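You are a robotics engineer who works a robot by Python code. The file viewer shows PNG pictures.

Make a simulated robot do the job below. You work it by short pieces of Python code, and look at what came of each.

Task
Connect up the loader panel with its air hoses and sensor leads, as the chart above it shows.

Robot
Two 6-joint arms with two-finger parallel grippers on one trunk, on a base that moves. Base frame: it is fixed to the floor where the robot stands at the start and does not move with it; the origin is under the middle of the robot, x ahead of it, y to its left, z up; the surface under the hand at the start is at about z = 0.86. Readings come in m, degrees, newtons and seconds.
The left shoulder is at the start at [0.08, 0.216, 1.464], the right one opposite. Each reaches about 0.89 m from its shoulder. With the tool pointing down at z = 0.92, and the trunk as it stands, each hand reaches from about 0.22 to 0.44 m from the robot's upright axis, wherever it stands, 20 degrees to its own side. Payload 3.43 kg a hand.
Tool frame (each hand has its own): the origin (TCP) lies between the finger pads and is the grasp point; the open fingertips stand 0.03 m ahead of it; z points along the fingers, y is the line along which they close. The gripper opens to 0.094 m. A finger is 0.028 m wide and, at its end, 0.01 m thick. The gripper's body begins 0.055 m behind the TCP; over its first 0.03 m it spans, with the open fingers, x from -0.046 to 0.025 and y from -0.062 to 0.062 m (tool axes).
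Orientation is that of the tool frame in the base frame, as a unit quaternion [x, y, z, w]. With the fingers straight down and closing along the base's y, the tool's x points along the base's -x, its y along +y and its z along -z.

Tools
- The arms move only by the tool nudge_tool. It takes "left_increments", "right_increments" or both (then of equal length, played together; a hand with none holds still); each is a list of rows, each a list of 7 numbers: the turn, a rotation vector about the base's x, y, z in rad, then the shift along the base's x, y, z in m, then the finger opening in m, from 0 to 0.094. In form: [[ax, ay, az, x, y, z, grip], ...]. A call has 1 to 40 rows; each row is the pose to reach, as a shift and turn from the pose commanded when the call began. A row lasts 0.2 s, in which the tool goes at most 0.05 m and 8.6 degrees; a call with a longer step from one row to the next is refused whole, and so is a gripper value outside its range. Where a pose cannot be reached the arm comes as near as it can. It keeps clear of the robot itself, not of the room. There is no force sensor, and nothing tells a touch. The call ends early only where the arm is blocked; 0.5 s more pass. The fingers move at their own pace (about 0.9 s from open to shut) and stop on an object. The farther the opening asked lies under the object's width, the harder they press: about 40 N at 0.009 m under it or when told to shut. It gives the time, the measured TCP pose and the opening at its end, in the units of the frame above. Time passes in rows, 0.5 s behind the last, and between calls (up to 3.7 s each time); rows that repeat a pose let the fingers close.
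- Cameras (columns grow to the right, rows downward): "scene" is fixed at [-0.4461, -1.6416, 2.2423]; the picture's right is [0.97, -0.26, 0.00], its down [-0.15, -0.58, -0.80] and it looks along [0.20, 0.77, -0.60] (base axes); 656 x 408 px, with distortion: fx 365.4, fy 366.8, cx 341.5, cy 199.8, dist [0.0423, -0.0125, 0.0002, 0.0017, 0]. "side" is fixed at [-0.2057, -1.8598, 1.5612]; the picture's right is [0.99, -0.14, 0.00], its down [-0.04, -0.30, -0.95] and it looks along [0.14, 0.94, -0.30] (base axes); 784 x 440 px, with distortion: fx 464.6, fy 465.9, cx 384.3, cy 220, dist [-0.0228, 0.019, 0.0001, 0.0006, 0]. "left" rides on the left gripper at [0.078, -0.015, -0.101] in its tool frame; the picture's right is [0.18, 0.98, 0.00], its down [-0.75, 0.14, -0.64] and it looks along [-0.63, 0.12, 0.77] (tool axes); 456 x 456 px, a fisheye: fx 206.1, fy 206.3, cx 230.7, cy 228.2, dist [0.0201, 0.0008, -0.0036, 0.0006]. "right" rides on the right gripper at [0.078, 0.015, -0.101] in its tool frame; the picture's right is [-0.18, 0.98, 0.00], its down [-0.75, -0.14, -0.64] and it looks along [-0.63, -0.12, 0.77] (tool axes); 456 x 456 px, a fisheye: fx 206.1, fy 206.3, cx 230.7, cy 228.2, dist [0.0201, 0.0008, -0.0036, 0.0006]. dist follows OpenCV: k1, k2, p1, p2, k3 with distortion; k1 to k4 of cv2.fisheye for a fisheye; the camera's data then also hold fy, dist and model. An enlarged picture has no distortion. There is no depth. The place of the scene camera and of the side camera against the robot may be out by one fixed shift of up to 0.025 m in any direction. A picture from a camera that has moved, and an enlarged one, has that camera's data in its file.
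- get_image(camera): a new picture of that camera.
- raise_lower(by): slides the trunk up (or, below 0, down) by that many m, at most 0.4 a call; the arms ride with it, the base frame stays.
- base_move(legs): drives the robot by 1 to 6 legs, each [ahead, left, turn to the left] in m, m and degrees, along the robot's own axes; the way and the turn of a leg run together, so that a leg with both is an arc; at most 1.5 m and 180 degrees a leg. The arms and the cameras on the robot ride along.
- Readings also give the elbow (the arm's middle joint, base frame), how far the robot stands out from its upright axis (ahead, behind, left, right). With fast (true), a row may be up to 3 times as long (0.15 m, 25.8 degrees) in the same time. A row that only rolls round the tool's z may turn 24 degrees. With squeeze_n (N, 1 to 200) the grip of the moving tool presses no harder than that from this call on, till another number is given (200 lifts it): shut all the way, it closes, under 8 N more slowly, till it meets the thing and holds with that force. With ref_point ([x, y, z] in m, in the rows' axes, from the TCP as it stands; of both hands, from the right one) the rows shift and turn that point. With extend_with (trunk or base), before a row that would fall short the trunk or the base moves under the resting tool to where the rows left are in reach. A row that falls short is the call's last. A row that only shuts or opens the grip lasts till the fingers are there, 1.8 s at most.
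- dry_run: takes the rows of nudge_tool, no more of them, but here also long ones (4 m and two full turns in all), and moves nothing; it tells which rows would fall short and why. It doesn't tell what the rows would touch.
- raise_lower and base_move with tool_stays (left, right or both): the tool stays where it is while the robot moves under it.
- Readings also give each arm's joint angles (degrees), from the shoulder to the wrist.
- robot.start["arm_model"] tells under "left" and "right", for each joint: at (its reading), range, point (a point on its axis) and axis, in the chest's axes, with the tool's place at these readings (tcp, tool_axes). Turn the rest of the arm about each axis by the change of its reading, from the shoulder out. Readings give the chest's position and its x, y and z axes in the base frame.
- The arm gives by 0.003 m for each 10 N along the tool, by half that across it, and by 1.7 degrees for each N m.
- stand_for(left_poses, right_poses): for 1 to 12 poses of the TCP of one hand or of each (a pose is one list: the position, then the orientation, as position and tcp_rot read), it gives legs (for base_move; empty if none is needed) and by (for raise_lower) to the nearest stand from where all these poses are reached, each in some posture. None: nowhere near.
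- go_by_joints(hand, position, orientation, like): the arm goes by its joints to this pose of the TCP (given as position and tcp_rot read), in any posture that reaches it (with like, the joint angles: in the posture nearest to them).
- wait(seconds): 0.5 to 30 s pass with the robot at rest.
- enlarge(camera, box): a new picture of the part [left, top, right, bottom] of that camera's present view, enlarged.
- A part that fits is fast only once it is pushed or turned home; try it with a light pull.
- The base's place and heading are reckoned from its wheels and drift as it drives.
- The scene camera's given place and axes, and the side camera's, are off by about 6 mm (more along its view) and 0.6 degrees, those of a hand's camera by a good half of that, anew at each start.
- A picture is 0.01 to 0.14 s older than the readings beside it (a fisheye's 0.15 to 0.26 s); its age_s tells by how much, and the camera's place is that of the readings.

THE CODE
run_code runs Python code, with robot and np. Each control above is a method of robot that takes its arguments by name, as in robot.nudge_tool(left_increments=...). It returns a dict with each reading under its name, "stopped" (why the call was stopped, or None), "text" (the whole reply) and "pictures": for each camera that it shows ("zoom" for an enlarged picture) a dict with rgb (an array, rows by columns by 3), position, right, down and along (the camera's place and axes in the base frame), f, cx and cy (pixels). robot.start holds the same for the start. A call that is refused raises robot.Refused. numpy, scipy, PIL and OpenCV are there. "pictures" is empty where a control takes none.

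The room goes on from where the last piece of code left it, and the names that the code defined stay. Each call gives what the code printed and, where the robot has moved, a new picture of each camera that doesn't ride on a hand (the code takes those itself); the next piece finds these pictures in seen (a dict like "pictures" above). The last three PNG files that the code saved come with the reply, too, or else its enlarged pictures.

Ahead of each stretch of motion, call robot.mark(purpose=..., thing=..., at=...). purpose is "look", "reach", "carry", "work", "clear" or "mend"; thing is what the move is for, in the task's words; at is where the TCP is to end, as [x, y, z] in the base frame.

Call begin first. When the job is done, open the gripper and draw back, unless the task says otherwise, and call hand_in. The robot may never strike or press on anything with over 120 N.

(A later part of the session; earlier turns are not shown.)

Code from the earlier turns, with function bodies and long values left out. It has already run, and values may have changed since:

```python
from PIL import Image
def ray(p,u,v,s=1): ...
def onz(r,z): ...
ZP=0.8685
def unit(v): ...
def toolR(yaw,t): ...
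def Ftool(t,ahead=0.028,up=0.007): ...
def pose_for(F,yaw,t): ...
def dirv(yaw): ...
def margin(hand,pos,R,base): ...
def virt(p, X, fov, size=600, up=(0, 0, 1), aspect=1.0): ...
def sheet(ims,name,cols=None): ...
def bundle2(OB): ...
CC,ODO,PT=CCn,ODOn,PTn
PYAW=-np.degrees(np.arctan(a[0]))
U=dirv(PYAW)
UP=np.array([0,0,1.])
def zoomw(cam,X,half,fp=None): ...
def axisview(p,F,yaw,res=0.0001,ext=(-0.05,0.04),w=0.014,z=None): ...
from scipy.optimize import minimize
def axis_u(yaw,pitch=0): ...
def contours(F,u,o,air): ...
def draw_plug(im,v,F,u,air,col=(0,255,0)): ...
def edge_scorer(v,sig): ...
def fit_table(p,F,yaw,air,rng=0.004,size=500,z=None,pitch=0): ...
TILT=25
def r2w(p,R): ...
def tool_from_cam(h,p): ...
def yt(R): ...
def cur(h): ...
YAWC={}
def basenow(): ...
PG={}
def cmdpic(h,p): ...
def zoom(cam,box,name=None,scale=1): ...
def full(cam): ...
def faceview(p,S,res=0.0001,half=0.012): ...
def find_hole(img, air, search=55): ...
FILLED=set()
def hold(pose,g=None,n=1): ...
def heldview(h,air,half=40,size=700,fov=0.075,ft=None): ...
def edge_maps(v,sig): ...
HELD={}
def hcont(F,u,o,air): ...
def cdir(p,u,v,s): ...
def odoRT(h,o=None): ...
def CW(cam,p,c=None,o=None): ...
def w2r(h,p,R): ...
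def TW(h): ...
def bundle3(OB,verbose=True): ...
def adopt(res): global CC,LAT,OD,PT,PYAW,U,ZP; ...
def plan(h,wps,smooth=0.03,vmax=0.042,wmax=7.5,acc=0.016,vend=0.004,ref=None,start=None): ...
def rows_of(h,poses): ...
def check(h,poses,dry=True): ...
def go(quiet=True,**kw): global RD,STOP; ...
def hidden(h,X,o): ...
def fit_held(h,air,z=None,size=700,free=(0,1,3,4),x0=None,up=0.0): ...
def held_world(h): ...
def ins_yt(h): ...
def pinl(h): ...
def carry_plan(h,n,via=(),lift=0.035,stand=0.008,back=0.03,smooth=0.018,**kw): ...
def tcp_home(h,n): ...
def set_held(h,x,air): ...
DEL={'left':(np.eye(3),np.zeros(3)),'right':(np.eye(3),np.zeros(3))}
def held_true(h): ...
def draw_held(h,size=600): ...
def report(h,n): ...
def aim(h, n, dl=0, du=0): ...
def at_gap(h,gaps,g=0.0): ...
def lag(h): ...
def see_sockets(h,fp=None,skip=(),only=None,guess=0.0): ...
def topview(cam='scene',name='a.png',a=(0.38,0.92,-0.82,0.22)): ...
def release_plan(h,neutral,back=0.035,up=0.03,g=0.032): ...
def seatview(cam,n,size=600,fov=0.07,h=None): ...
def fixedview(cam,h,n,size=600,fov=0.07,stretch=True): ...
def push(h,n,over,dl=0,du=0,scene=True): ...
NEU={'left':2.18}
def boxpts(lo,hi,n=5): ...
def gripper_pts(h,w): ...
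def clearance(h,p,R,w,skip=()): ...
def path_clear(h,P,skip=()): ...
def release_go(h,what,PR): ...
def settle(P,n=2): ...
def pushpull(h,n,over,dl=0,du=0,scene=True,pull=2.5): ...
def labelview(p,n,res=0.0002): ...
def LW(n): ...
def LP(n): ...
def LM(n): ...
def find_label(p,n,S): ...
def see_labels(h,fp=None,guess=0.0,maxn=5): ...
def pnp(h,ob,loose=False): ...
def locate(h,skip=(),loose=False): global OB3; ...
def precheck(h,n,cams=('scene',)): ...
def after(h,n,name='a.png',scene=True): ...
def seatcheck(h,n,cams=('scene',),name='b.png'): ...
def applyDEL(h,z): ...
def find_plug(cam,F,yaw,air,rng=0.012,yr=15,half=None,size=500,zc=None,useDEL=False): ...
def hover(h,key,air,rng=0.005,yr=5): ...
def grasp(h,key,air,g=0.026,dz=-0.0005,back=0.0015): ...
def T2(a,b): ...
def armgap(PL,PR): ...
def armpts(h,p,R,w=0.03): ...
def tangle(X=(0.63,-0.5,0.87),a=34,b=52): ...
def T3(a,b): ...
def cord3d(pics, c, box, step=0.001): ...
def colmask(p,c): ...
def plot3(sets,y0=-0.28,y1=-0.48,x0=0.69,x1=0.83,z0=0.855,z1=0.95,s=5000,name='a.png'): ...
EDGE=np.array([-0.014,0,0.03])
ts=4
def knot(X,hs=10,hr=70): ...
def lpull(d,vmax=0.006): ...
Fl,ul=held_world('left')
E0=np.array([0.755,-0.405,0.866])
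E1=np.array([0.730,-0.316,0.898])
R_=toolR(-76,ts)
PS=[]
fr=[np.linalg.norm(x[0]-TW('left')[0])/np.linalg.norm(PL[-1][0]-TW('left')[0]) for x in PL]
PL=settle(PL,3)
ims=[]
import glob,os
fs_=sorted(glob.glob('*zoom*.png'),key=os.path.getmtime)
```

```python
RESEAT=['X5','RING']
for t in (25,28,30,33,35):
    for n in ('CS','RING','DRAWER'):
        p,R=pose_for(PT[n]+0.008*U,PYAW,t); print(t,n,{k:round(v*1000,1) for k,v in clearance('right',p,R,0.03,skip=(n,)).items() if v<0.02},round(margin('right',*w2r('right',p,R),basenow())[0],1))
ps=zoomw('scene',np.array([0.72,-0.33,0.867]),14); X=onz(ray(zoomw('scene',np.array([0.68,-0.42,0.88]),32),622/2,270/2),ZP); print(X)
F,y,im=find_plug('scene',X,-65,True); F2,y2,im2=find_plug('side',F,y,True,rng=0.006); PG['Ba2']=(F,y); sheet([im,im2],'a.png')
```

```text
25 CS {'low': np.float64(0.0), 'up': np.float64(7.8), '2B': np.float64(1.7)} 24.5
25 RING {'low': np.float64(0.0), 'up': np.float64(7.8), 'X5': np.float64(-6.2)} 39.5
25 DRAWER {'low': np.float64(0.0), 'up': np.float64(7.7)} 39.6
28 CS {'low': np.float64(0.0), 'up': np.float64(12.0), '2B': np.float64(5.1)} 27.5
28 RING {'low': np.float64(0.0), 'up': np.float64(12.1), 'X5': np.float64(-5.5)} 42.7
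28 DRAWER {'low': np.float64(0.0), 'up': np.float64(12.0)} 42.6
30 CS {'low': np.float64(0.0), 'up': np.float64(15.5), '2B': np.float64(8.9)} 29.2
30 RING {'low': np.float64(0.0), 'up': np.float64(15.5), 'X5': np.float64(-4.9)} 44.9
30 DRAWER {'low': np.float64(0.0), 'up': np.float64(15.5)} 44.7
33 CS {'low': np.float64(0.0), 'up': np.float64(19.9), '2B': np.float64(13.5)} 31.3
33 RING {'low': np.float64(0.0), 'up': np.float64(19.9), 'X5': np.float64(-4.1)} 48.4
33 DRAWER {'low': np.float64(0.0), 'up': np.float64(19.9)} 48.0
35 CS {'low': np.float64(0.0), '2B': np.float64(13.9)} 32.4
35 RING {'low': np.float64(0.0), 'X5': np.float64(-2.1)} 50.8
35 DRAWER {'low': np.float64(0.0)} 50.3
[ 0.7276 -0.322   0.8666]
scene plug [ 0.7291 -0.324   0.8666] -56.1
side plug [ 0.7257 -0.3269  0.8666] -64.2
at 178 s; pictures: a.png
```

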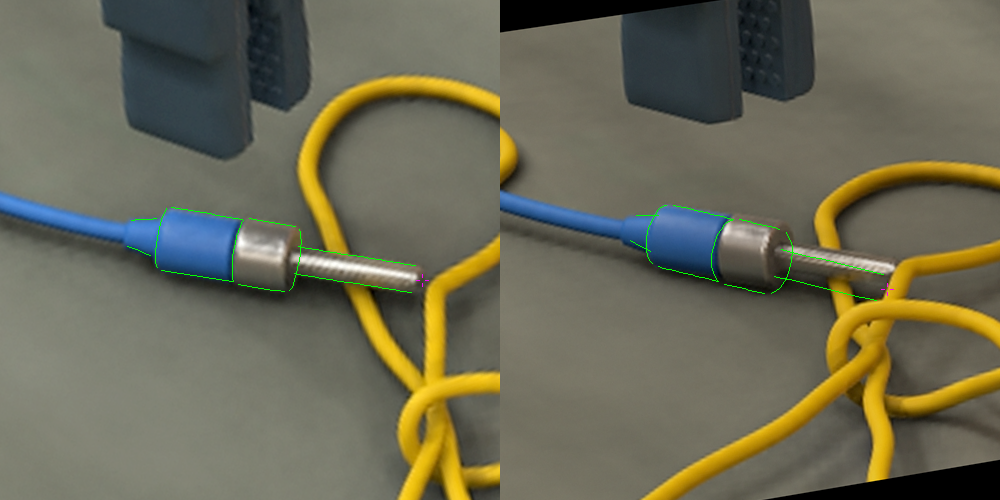

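```python
def fit3d(F,yaw,pitch,air,cams=('scene','side'),size=500,name='a.png',zmin=ZP-0.0005):
    F=np.array(F,float); V=[]
    for cam in cams:
        fp=full(cam); dist=np.linalg.norm(F-CW(cam,fp)['position']); p=zoomw(cam,F-0.006*dirv(yaw),max(12,0.055*fp['f']/dist) if cam in('scene','side') else min(75,0.05*fp['f']/dist),fp)
        if cam in DEL: p=applyDEL(cam,p)
        V.append(virt(p,F-0.008*dirv(yaw),0.11,size,up=(1,0,0) if abs(unit(F-p['position'])[2])>0.9 else (0,0,1)))
    x=np.zeros(5); un=lambda x:(F+x[:3]*1e-3,axis_u(yaw+2*x[3],pitch+2*x[4]))
    for sig,st in ((5,1.5),(2.5,0.8),(1.5,0.4)):
        S=[edge_scorer(v,sig) for v in V]
        def f(x):
            G,u=un(x); return -sum(s(contours(G,u,v['position'],air)) for s,v in zip(S,V))+1e3*max(0,zmin-min(G[2],(G-0.029*u)[2]))
        for _ in range(2): x=minimize(f,x,method='Nelder-Mead',options=dict(initial_simplex=np.vstack([x,x+np.eye(5)*st]),xatol=0.02,fatol=1e-4,maxfev=600)).x
    G,u=un(x); ims=[]
    for v in V: im=Image.fromarray((255*(v['rgb']/255.)**0.8).astype(np.uint8)); draw_plug(im,v,G,u,air); ims.append(im)
    sheet(ims,name); y,pt=yaw+2*x[3],pitch+2*x[4]; print('plug',G,'yaw',round(y,1),'pitch',round(pt,1),'tail z',round((G-0.029*u)[2],4)); return G,y,pt
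print(axis_u(0,10))
locate('right')
G,y,pt=fit3d((0.727,-0.326,0.869),-60,5,True,('scene','side','right'))
```

```text
[0.9848 0.     0.1736]
  sockets used: []
  labels used: []
no landmarks seen
plug [ 0.7289 -0.3242  0.8669] yaw -57.8 pitch 1.3 tail z 0.8662
at 178 s; pictures: a.png
```

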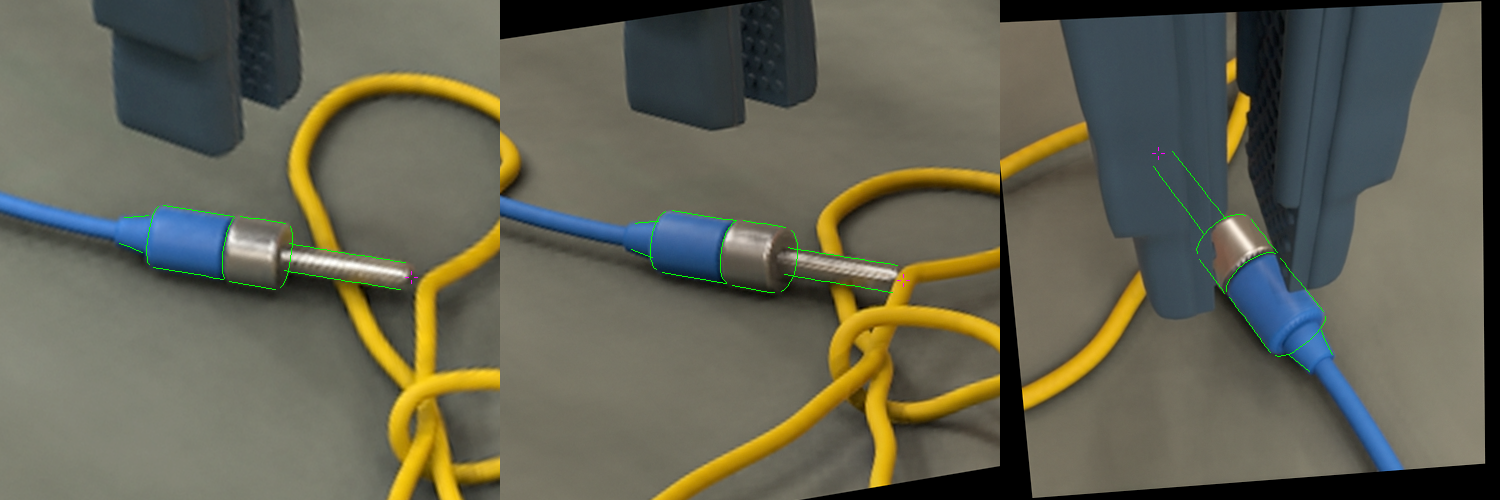

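```python
HT={'left':25,'right':30}
def useh(h,t=None):
    global TILT
    if t is not None: HT[h]=t
    TILT=HT[h]
def grasp2(h,key,air,via=(),g=0.026,dz=-0.0005,back=0.0015,pitch=0.0,up=0.022):
    useh(h); F,y=PG[key]; y+=360*round((YAWC[h]-y)/360); G=F-back*dirv(y)+UP*dz; t=TILT+pitch
    P=plan(h,list(via)+[(G+UP*up,y,t,g),(G,y,t,g)],acc=0.009,vend=0.003,smooth=0.006); P=[(x[0],x[1],g,x[3]) for x in P]; P+=hold(P[-1])+hold(P[-1],0.0,2)
    assert check(h,P); go(**{h:P}); ob=locate(h); p,R=TW(h); Rd,t=DEL[h]; up=(F[2]-(Rd@(p+R@Ftool(TILT))+t)[2])*1000; print('up by landmarks',round(up,2)); up=float(np.clip(up,-1.0,0.4)) if ob else 0.1
    x0=[1.5,-0.15,up,0,0.6]; im=fit_held(h,air,x0=x0,free=(0,1,3,4),size=600); im2=fit_held(h,air,x0=x0,free=(0,1),size=600); sheet([im,im2],'a.png')
PG['Ba2']=(np.array([0.7289,-0.3242,0.8668]),-57.8); useh('right')
robot.mark(purpose='reach',thing='other plug of the blue air hose (for CHUCK SHUT)',at=pose_for(*PG['Ba2'],TILT)[0].tolist())
grasp2('right','Ba2',True,g=0.028,dz=-0.0006,back=0.002,pitch=1.0)
```

```text
right 14 rows; least joint margin 20.9 at row 2 [ -37.   26.    0.   65.   10.  -94. -104.]
every row is in reach
right t 181.4 err mm [0.4 0.3 1.1] deg [-0.04  0.16 -0.25] width 0.0125 q [-46.3, 26.5, 0.0, 54.4, -30.4, -87.4, 103.3] chest z 1.4631 stopped None
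  sockets used: ['CS']
  labels used: []
pnp deg [ 0.05 -0.12  0.05] mm along,left,up [0.07 0.48 1.22] res [0.3]
up by landmarks -0.63
held right along,left,up mm, yaw,pitch deg [ 3.36 -0.24 -0.63 -1.77  6.54] score 2.38
held right along,left,up mm, yaw,pitch deg [ 2.11 -0.23 -0.63  0.    0.6 ] score 2.178
at 181 s; pictures: scene, side, a.png
```

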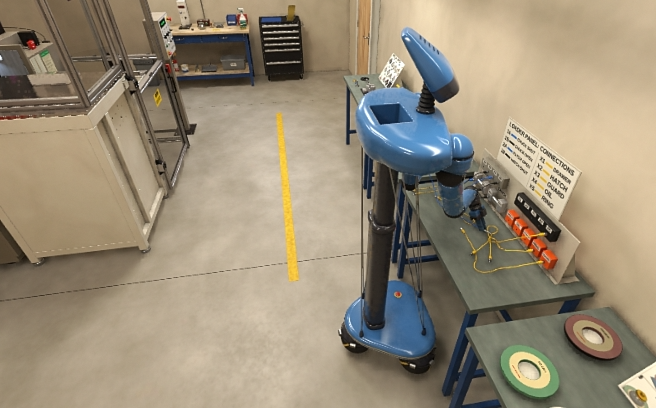

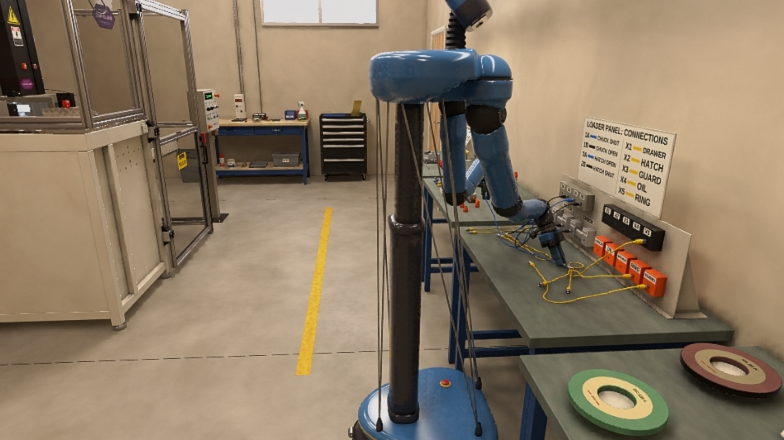

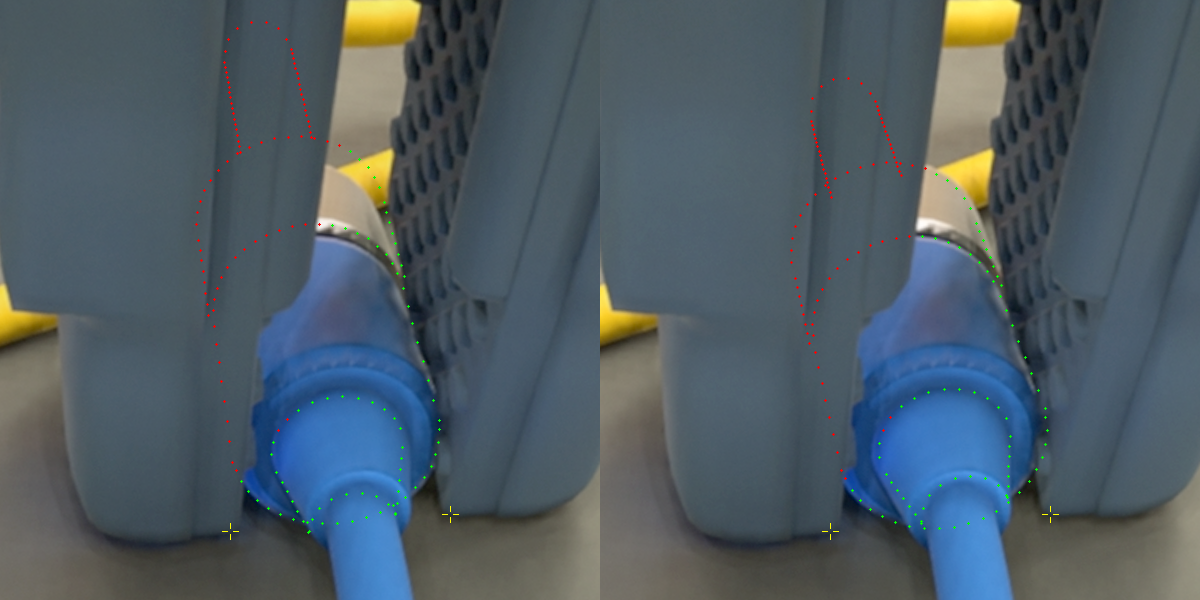

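```python
useh('right'); set_held('right',[2.1,-0.2,-0.5,0,0.5],True)
PRr=settle(carry_plan('right','CS',via=[((0.755,-0.26,0.925),-25)],lift=0.03,back=0.025,acc=0.011,vend=0.002),2)
useh('left'); set_held('left',[1.9,-0.15,-0.3,0,1.5],True)
PL=settle(carry_plan('left','1A',via=[((0.70,0.12,1.07),25)],lift=0.01,stand=0.012,back=0.03,smooth=0.025,acc=0.011,vend=0.002),2)
assert check('right',PRr) and check('left',PL); path_clear('right',PRr); path_clear('left',PL); armgap(PL,PRr)
useh('right')
robot.mark(purpose='carry',thing='blue air hose, its ends to CHUCK SHUT and 1A',at=tcp_home('right','CS'))
go(left=PL,right=PRr)
precheck('right','CS',('scene','side'))
```

```text
right 15 rows; least joint margin 23.8 at row 1 [ -46.   25.    0.   61.   31.  -91. -100.]
every row is in reach
left 16 rows; least joint margin 8.2 at row 6 [  36.    7.    0.  123.    4. -107.   -8.]
every row is in reach
clear mm: {}
clear mm: {}
least gap between arms mm 125 at row 13
left t 184.7 err mm [ 1.   0.7 -0.2] deg [-0.03  0.18  0.1 ] width 0.0125 q [23.8, 18.5, 0.0, 105.7, 9.4, -102.6, -20.0] chest z 1.4631 stopped None
right t 184.7 err mm [0.5 0.5 0.4] deg [ 0.14  0.17 -0.26] width 0.0125 q [-44.1, 29.1, 0.0, 62.4, -21.2, -70.7, 47.7] chest z 1.4631 stopped None
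reading minus command along,left,up [0.4 0.5 0.4]
  sockets used: ['X3', 'HATCH', 'OIL', 'DRAWER']
  labels used: ['CO', 'HATCH']
pnp deg [0.14 0.22 0.02] mm along,left,up [0.   0.23 1.26] res [0.7 0.5 0.3 0.8 0.7 0.4]
tip vs CS along,left,up mm [-8.11  0.31  1.01] axis yaw,pitch [ 0.02 -0.23]
at 185 s; pictures: scene, side, a.png
```

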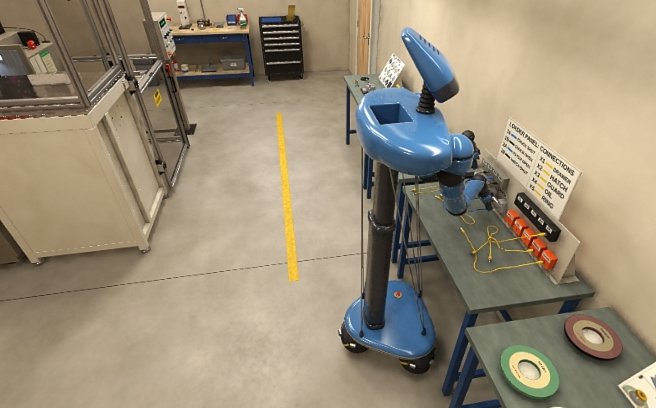

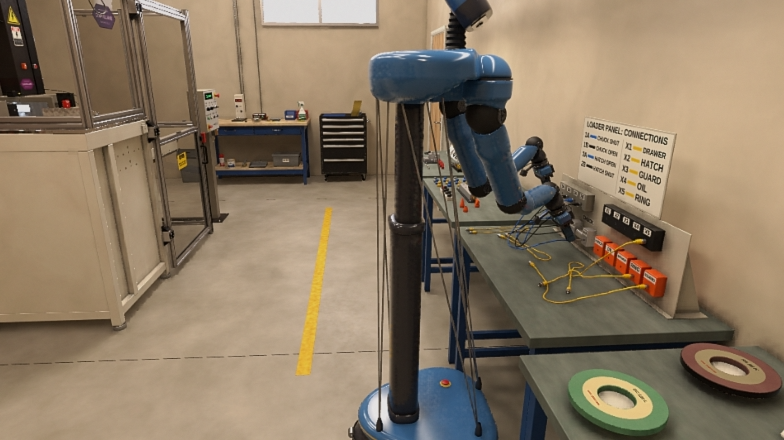

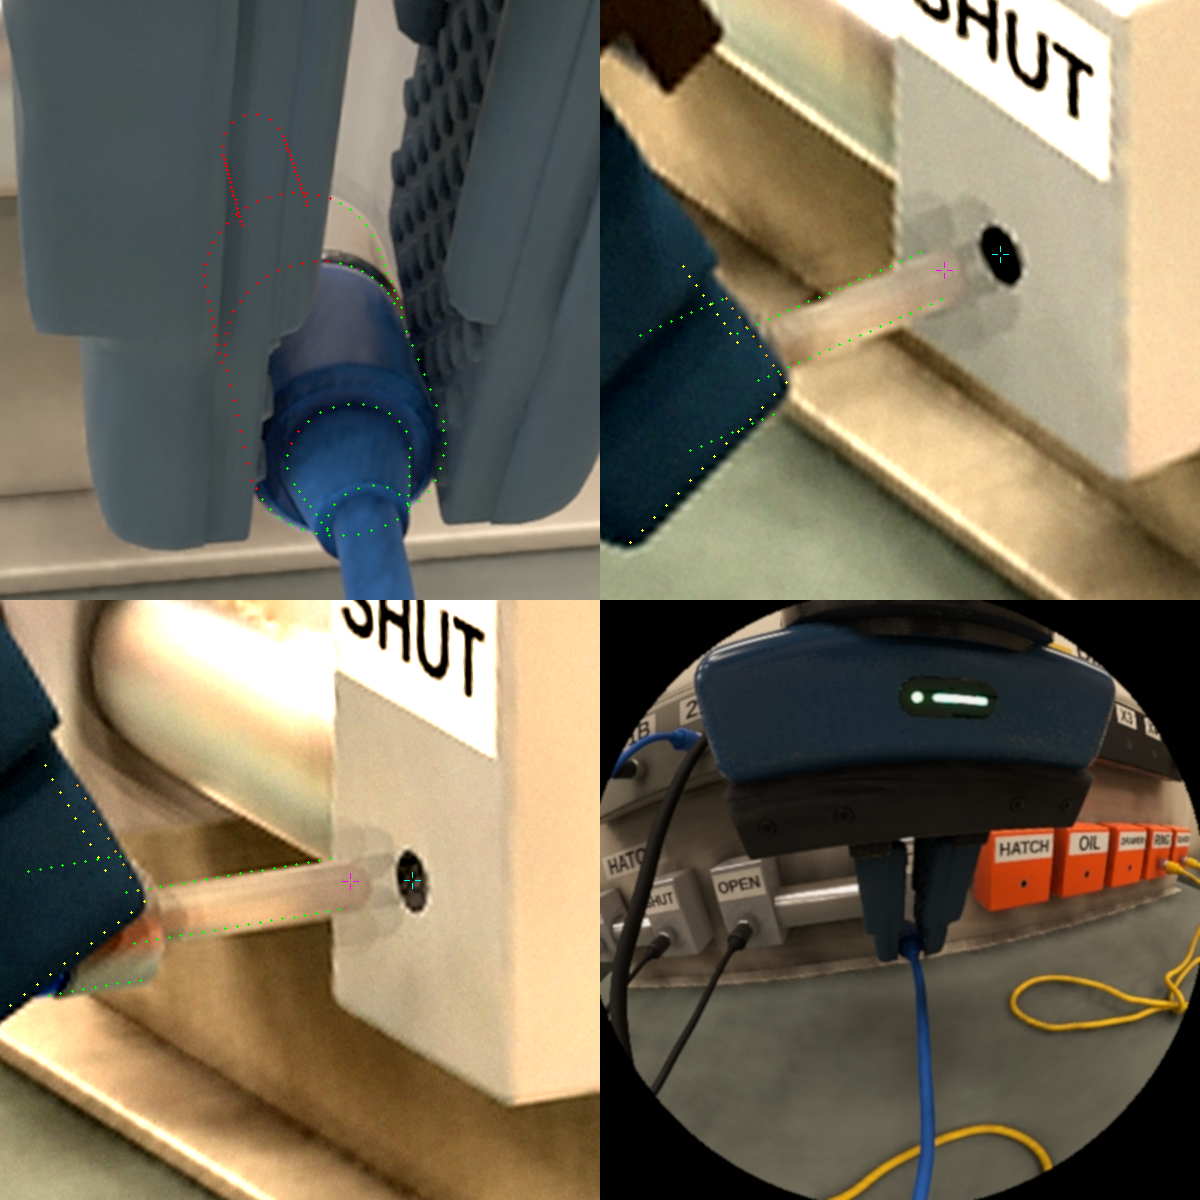

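```python
useh('right')
robot.mark(purpose='work',thing='blue air hose plug into CHUCK SHUT',at=tcp_home('right','CS'))
ob=pushpull('right','CS',11,du=0.3,scene=('scene','side'),pull=2.5)
```

```text
right t 188.2 err mm [ 2.5 -0.   1. ] deg [0.2  0.04 0.  ] width 0.0125 q [-41.6, 34.5, 0.0, 52.9, -21.1, -65.7, 46.7] chest z 1.4643 stopped None
reading minus command along,left,up [2.5 0.2 1. ]
  sockets used: ['X2', 'HATCH', 'OIL', 'DRAWER']
  labels used: ['CO', 'HATCH']
pnp deg [0.17 0.36 0.15] mm along,left,up [2.24 0.27 0.64] res [0.9 0.7 0.4 0.5 0.5 0.8]
tip vs CS along,left,up mm [28.57  0.17 -0.33] axis yaw,pitch [ 0.13 -0.14]
gap of ferrule mm 0.43
at 188 s; pictures: scene, side, a.png
```

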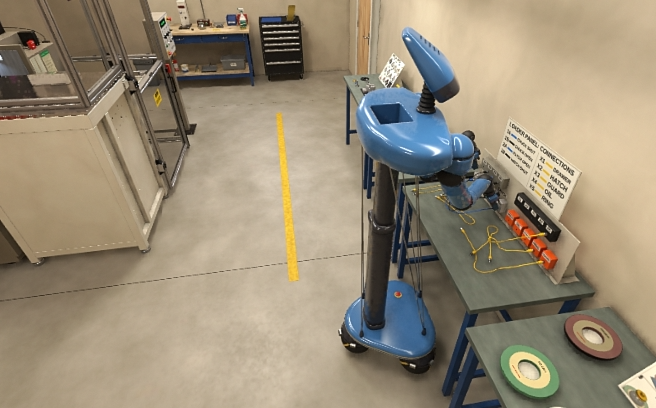

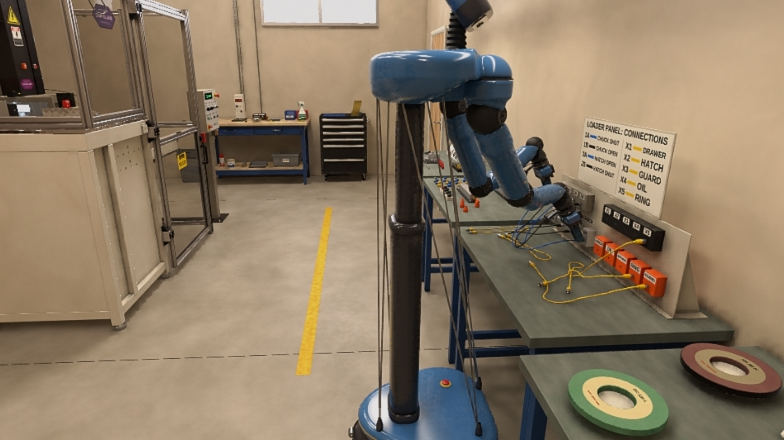

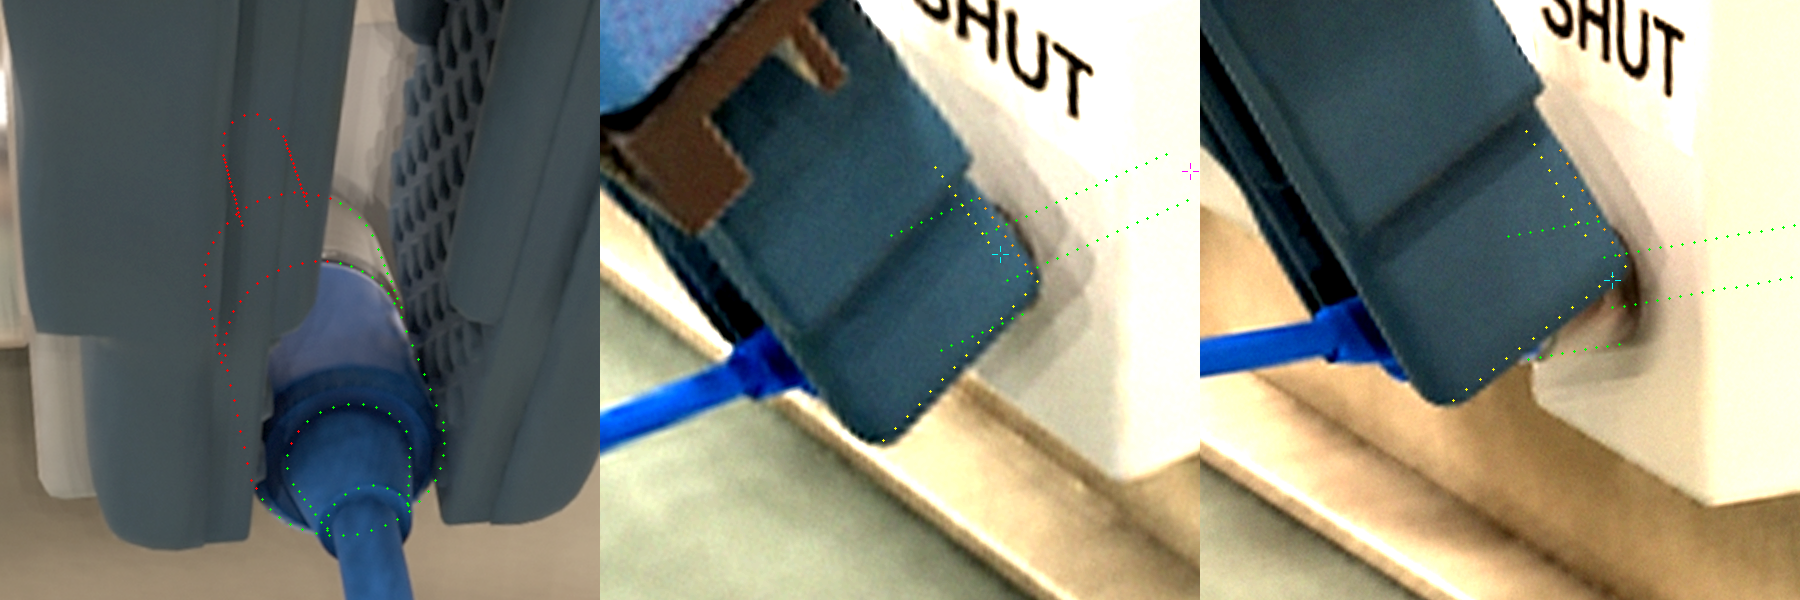

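```python
FILLED.add('CS')
topview('scene','b.png')
ps=zoomw('scene',np.array([0.68,-0.42,0.88]),32)
for k,uv,yy in (('Yc1',(432,572),-160),('Yc2',(676,655),-125),('Ye1',(310,235),80)):
    X=onz(ray(ps,uv[0]/2,uv[1]/2),ZP); print(k,X)
    G,y,pt=fit3d(X,yy,0,False,name='a.png' if k=='Yc2' else 'c.png') if k!='Ye1' else (X,yy,0); PG[k]=(G,y)
    for t in (25,30):
        for dz in (0,0.04,0.08):
            p,R=pose_for(G+UP*dz,y,t); m=margin('right',*w2r('right',p,R),basenow()); print('  ',t,dz,round(m[0],1),np.round(m[1]))
```

```text
Yc1 [ 0.5513 -0.4683  0.8666]
plug [ 0.5525 -0.4674  0.8668] yaw -160.7 pitch -1.7 tail z 0.8677
   25 0 -5.0 [ -21.    6.    0.   86.    1. -116. -177.]
   25 0.04 -8.6 [ -21.    6.    0.   93.    1. -124. -177.]
   25 0.08 -15.7 [ -21.    6.    0.   99.    1. -131. -177.]
   30 0 -5.1 [ -21.    9.    0.   80.    1. -119. -177.]
   30 0.04 -11.4 [ -21.    9.    0.   88.    2. -126. -177.]
   30 0.08 -18.4 [ -21.    9.    0.   94.    2. -133. -177.]
Yc2 [ 0.6222 -0.5337  0.8666]
plug [ 0.6228 -0.5318  0.8668] yaw -124.4 pitch 0.8 tail z 0.8664
   25 0 6.0 [ -19.   10.    0.   81.   17. -109. -136.]
   25 0.04 -0.9 [ -19.   10.    0.   88.   18. -116. -134.]
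   25 0.08 -7.6 [ -19.   10.    0.   95.   19. -123. -131.]
   30 0 4.2 [ -20.   13.    0.   75.   20. -111. -137.]
   30 0.04 -2.8 [ -20.   12.    0.   83.   21. -118. -134.]
   30 0.08 -9.4 [ -20.   12.    0.   90.   23. -124. -131.]
Ye1 [ 0.606  -0.2676  0.8666]
   25 0 37.6 [-32.  -2.   0.  95. -20. -77.  54.]
   25 0.04 30.9 [-32.  -2.   0. 102. -20. -84.  51.]
   25 0.08 24.1 [-32.  -1.   0. 108. -19. -91.  49.]
   30 0 40.8 [-30.  -4.   0.  95. -25. -74.  58.]
   30 0.04 34.3 [-30.  -4.   0. 102. -24. -81.  55.]
   30 0.08 27.7 [-30.  -3.   0. 109. -24. -87.  52.]
at 188 s; pictures: b.png, c.png, a.png
```

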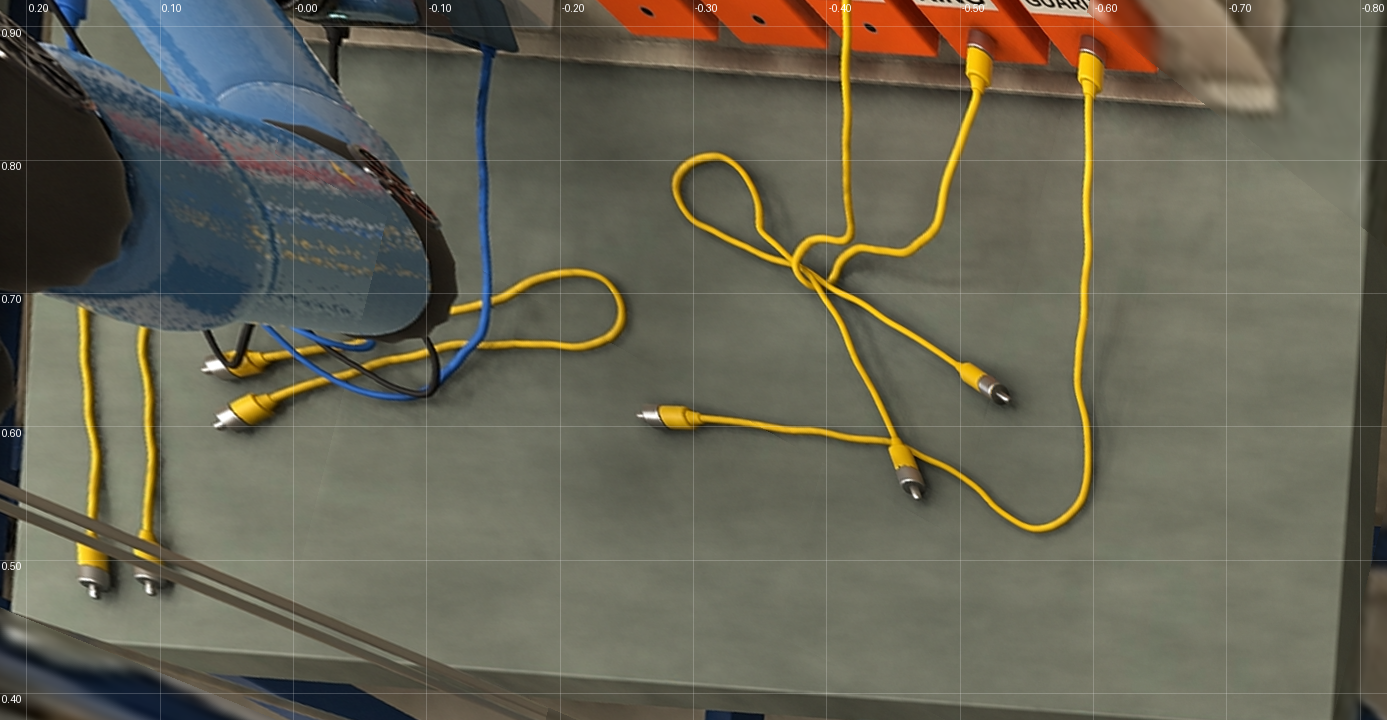

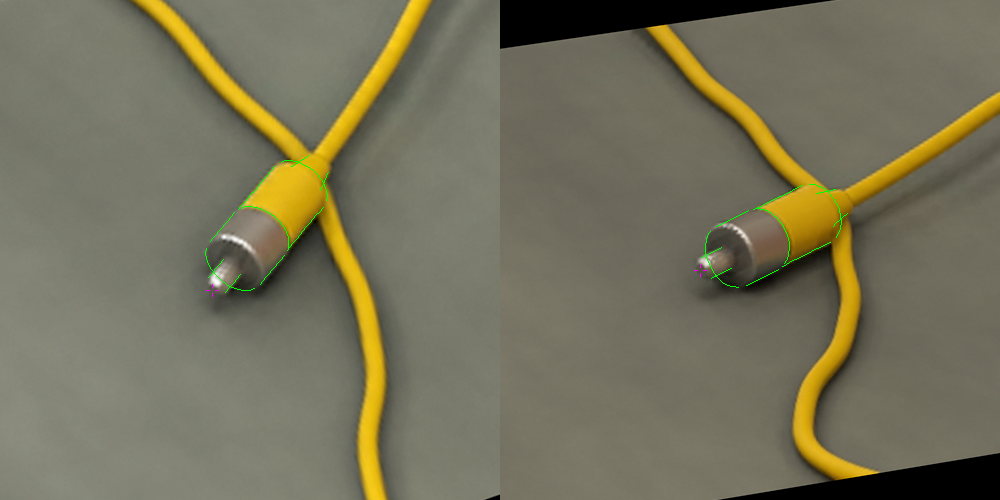

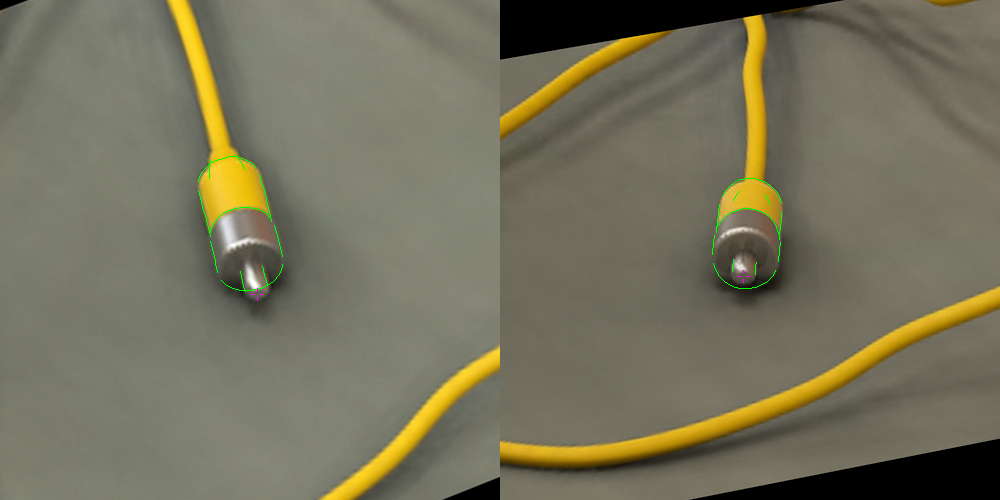

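```python
h='right'; useh(h,30)
PR=release_plan(h,NEU[h],back=0.04,up=0.03,g=0.03)
F,y=PG['Yc2']; F=np.array([F[0],F[1],ZP]); PG['Yc2']=(F,y)
useh(h,25)
P2=settle(plan(h,[((0.71,-0.38,0.975),-45,25,0.03),((0.645,-0.51,0.925),-98,20,0.03),(F+UP*0.028,y,21,0.03)],smooth=0.02,start=PR[-1]),2)
check(h,PR,dry=False); check(h,P2,dry=False); path_clear(h,PR+P2,skip=('CS',)); print(len(PR),len(P2))
ms=[margin(h,*w2r(h,x[0],x[1]),basenow())[0] for x in P2]; print(np.round(ms,1))
if min(ms)>1.5:
    release_go(h,'blue air hose plug in CHUCK SHUT',PR)
    seatcheck(h,'CS',('side','scene'))
    robot.mark(purpose='reach',thing='sensor lead plug (for DRAWER)',at=pose_for(F,y,25)[0].tolist())
    assert check(h,P2); go(right=P2)
    useh('left'); precheck('left','1A',('scene','side'))
```

```text
right 6 rows; least joint margin 33.0 at row 0 [-41.  34.   0.  53.  21. -66. -47.]
right 21 rows; least joint margin 2.6 at row 18 [ -17.    8.    0.   90.   15. -112. -134.]
clear mm: {'low': (np.float64(5.8), 1), 'up': (np.float64(23.7), 0), '2B': (np.float64(13.5), 0)}
6 21
[37.3 33.4 28.1 23.  18.3 13.9 10.8  9.   7.4  6.1  5.   4.2  3.6  3.2  2.9  2.7  2.6  2.6  2.6  2.6  2.6]
right t 190.3 err mm [-0.1  0.4  0.8] deg [ 0.19 -0.18  0.01] width 0.0303 q [-44.4, 28.1, 0.0, 69.2, -20.9, -75.9, 45.8] chest z 1.4634 stopped None
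  sockets used: ['X3', 'X4', 'HATCH', 'OIL', 'DRAWER']
  labels used: ['CO', 'HATCH']
pnp deg [0.17 0.12 0.13] mm along,left,up [-0.26 -0.42  0.58] res [0.4 0.3 0.7 0.3 0.4 0.6 0.6]
right 21 rows; least joint margin 2.4 at row 18 [ -17.    8.    0.   89.   15. -113. -134.]
every row is in reach
right t 194.6 err mm [0.1 0.6 0.2] deg [ 0.09  0.17 -0.07] width 0.0303 q [-17.5, 8.1, 0.0, 89.4, -15.0, -112.6, 133.8] chest z 1.4634 stopped None
reading minus command along,left,up [-0.8  0.5 -1.8]
  sockets used: []
  labels used: ['2A', '2B', 'HS', 'HO', 'CO', 'CS']
pnp deg [-0.16  0.33 -0.12] mm along,left,up [ 0.28 -0.19 -0.9 ] res [0.8 1.  0.6 0.2 0.6 0.7]
tip vs 1A along,left,up mm [-11.87  -0.41  -1.23] axis yaw,pitch [-0.13 -0.32]
at 195 s; pictures: scene, side, b.png, a.png
```

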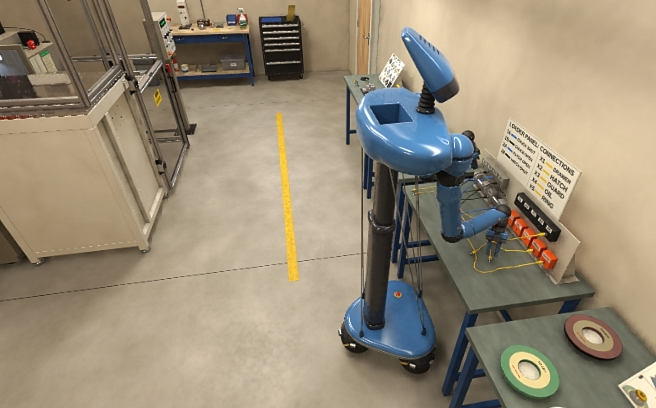

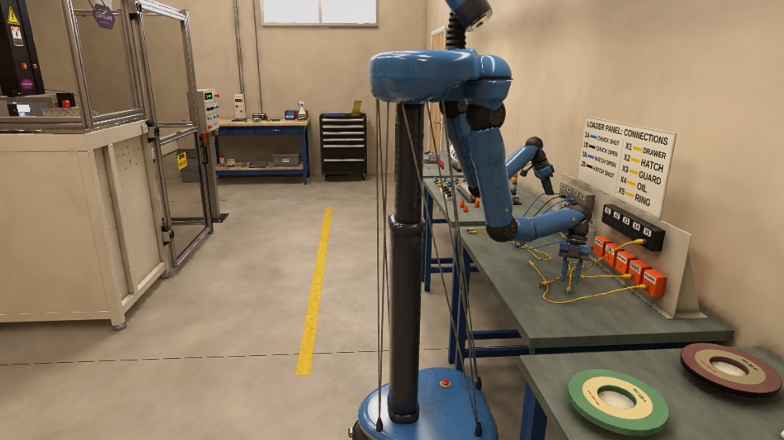

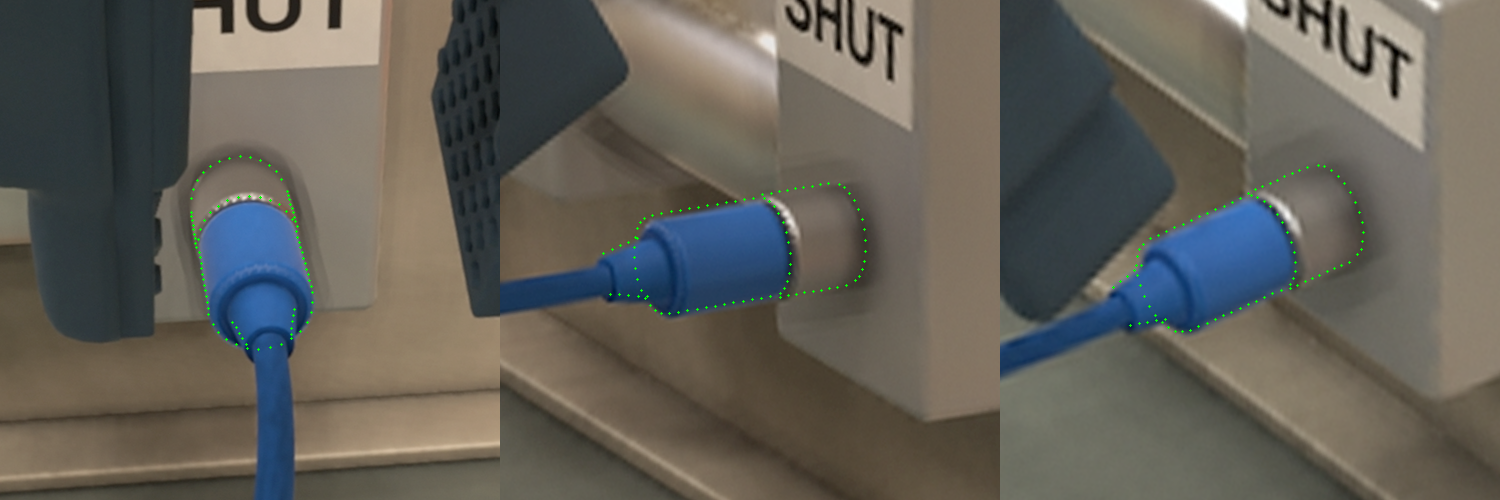

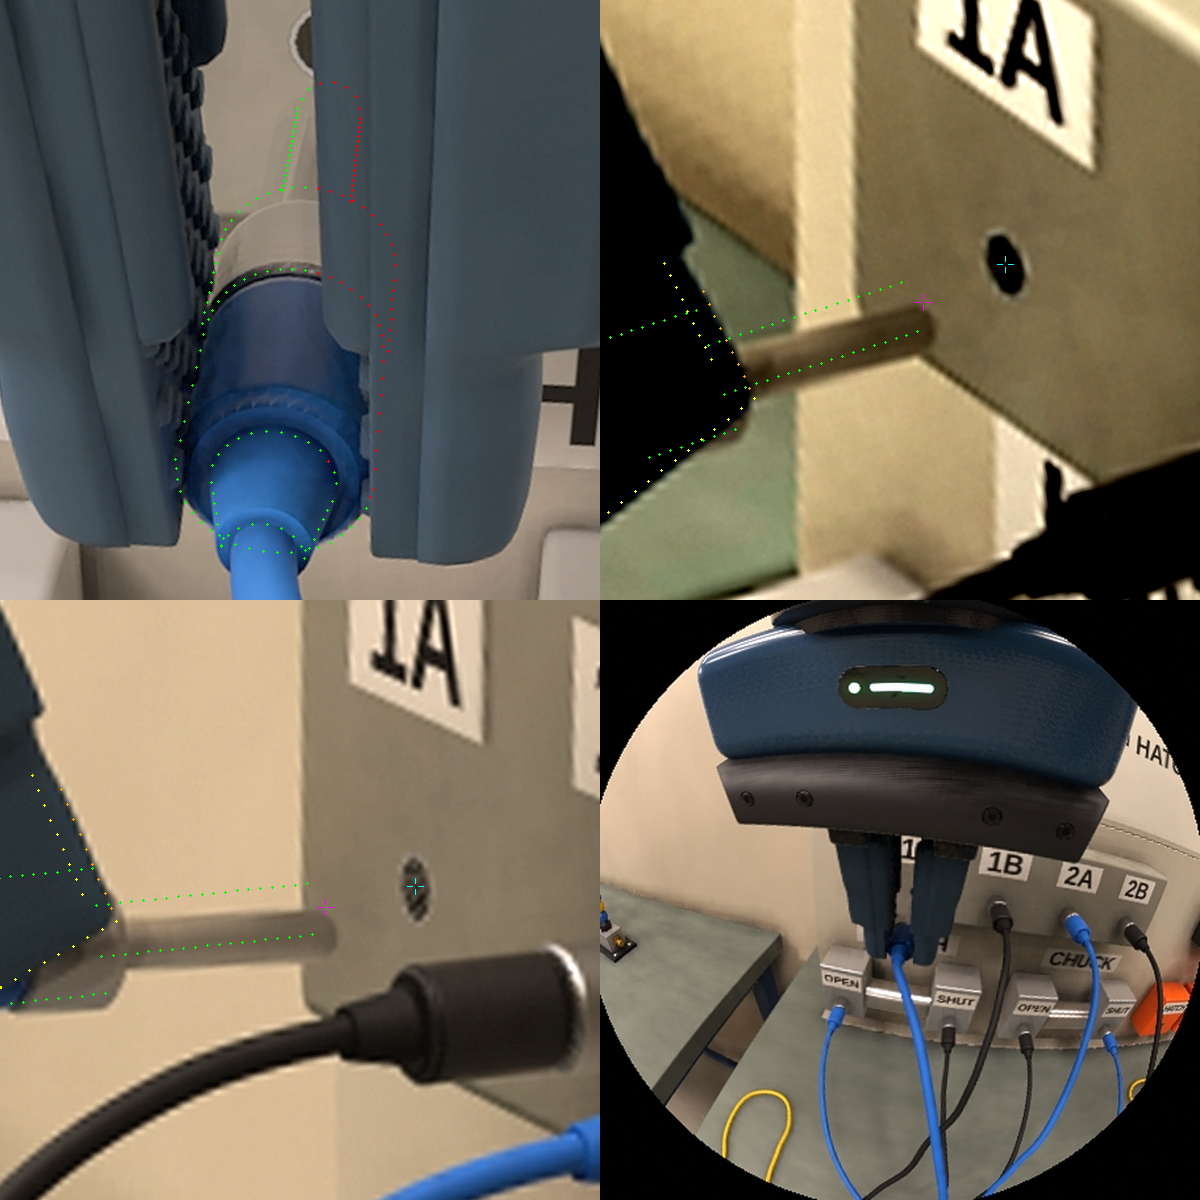

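```python
useh('left')
fit_held('left',True,x0=[0.8,-0.15,-1.5,0,-0.5],free=(0,1),size=600)
print(HELD['left'][3])
set_held('left',[HELD['left'][3][0],-0.2,-1.5,0,-0.5],True)
precheck('left','1A',('scene','side'))
```

```text
held left along,left,up mm, yaw,pitch deg [ 3.03  0.24 -1.5   0.   -0.5 ] score 2.172
[ 3.0252  0.2442 -1.5     0.     -0.5   ]
reading minus command along,left,up [-0.8  0.5 -1.8]
  sockets used: []
  labels used: ['2A', '2B', 'HS', 'HO', 'CO', 'CS']
pnp deg [-0.17  0.32 -0.13] mm along,left,up [ 0.28 -0.18 -0.95] res [0.9 0.9 0.6 0.2 0.6 0.7]
tip vs 1A along,left,up mm [-10.82  -0.47  -4.21] axis yaw,pitch [-0.14 -2.31]
at 195 s; pictures: a.png
```

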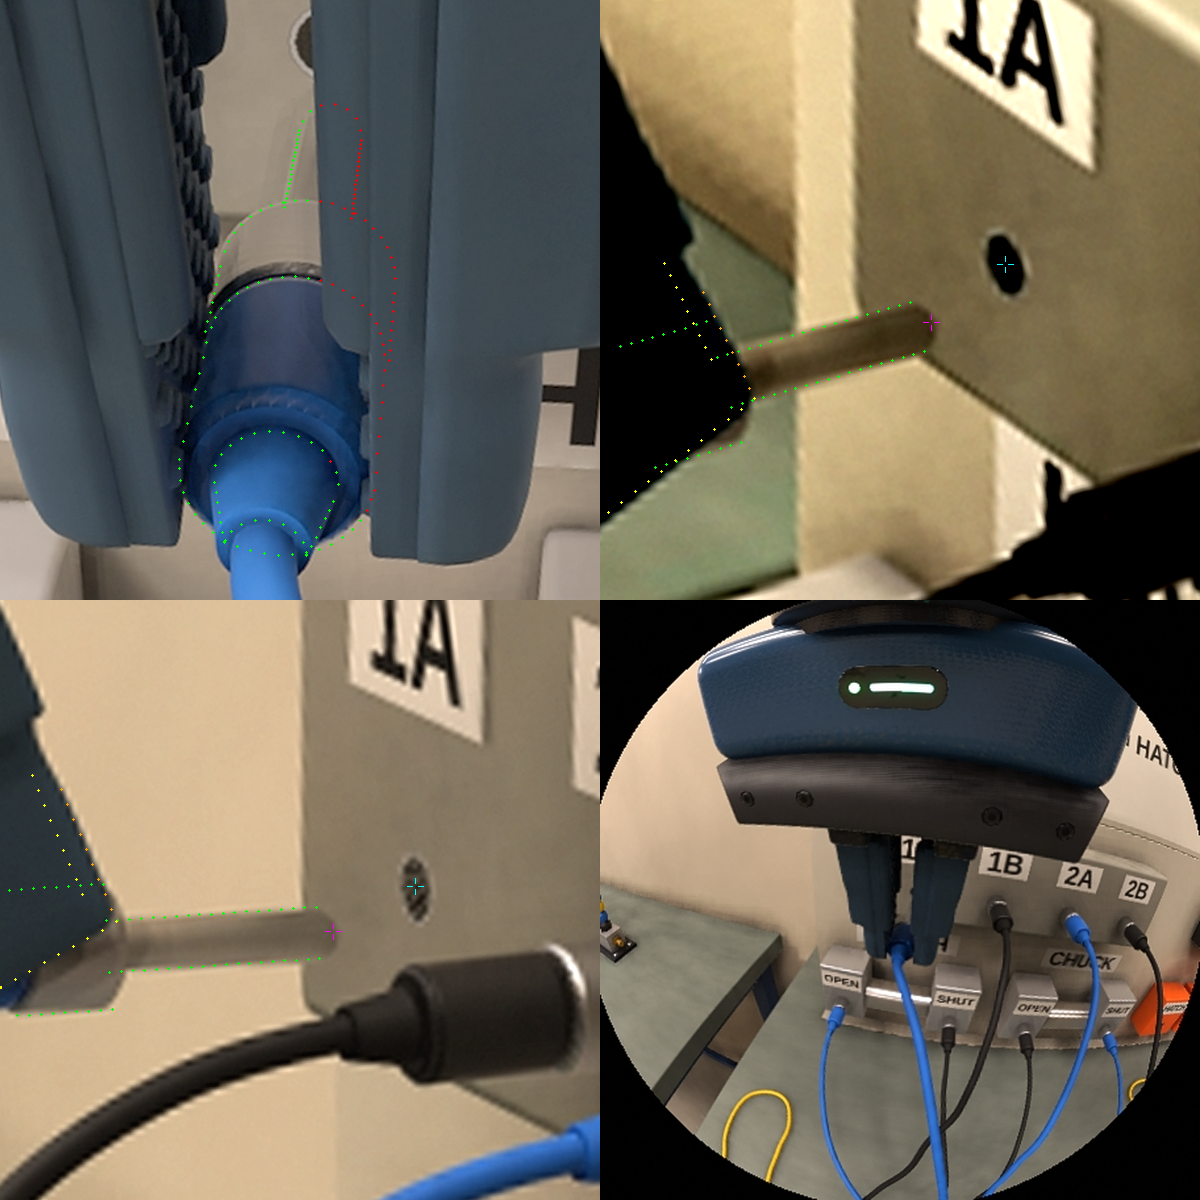

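```python
useh('left'); set_held('left',[2.4,-0.15,-1.45,0,-0.5],True)
robot.mark(purpose='work',thing='blue air hose plug into 1A',at=tcp_home('left','1A'))
ob=pushpull('left','1A',11,du=0.1,scene=('scene','side'),pull=2.5)
```

```text
left t 198.1 err mm [ 3.1  0.5 -0.2] deg [ 0.04  0.02 -0.04] width 0.0126 q [22.3, 22.3, 0.0, 99.3, 9.5, -97.4, -18.9] chest z 1.4634 stopped None
reading minus command along,left,up [ 3.1  0.7 -0.2]
  sockets used: []
  labels used: ['1B', '2A', '2B', 'HS', 'HO', 'CO']
pnp deg [-0.2   0.52 -0.13] mm along,left,up [ 3.23  0.25 -2.19] res [1.4 0.4 0.6 1.2 0.5 1.3]
tip vs 1A along,left,up mm [29.47  0.5  -1.13] axis yaw,pitch [ 0.01 -0.19]
gap of ferrule mm -0.47
at 198 s; pictures: scene, side, a.png
```

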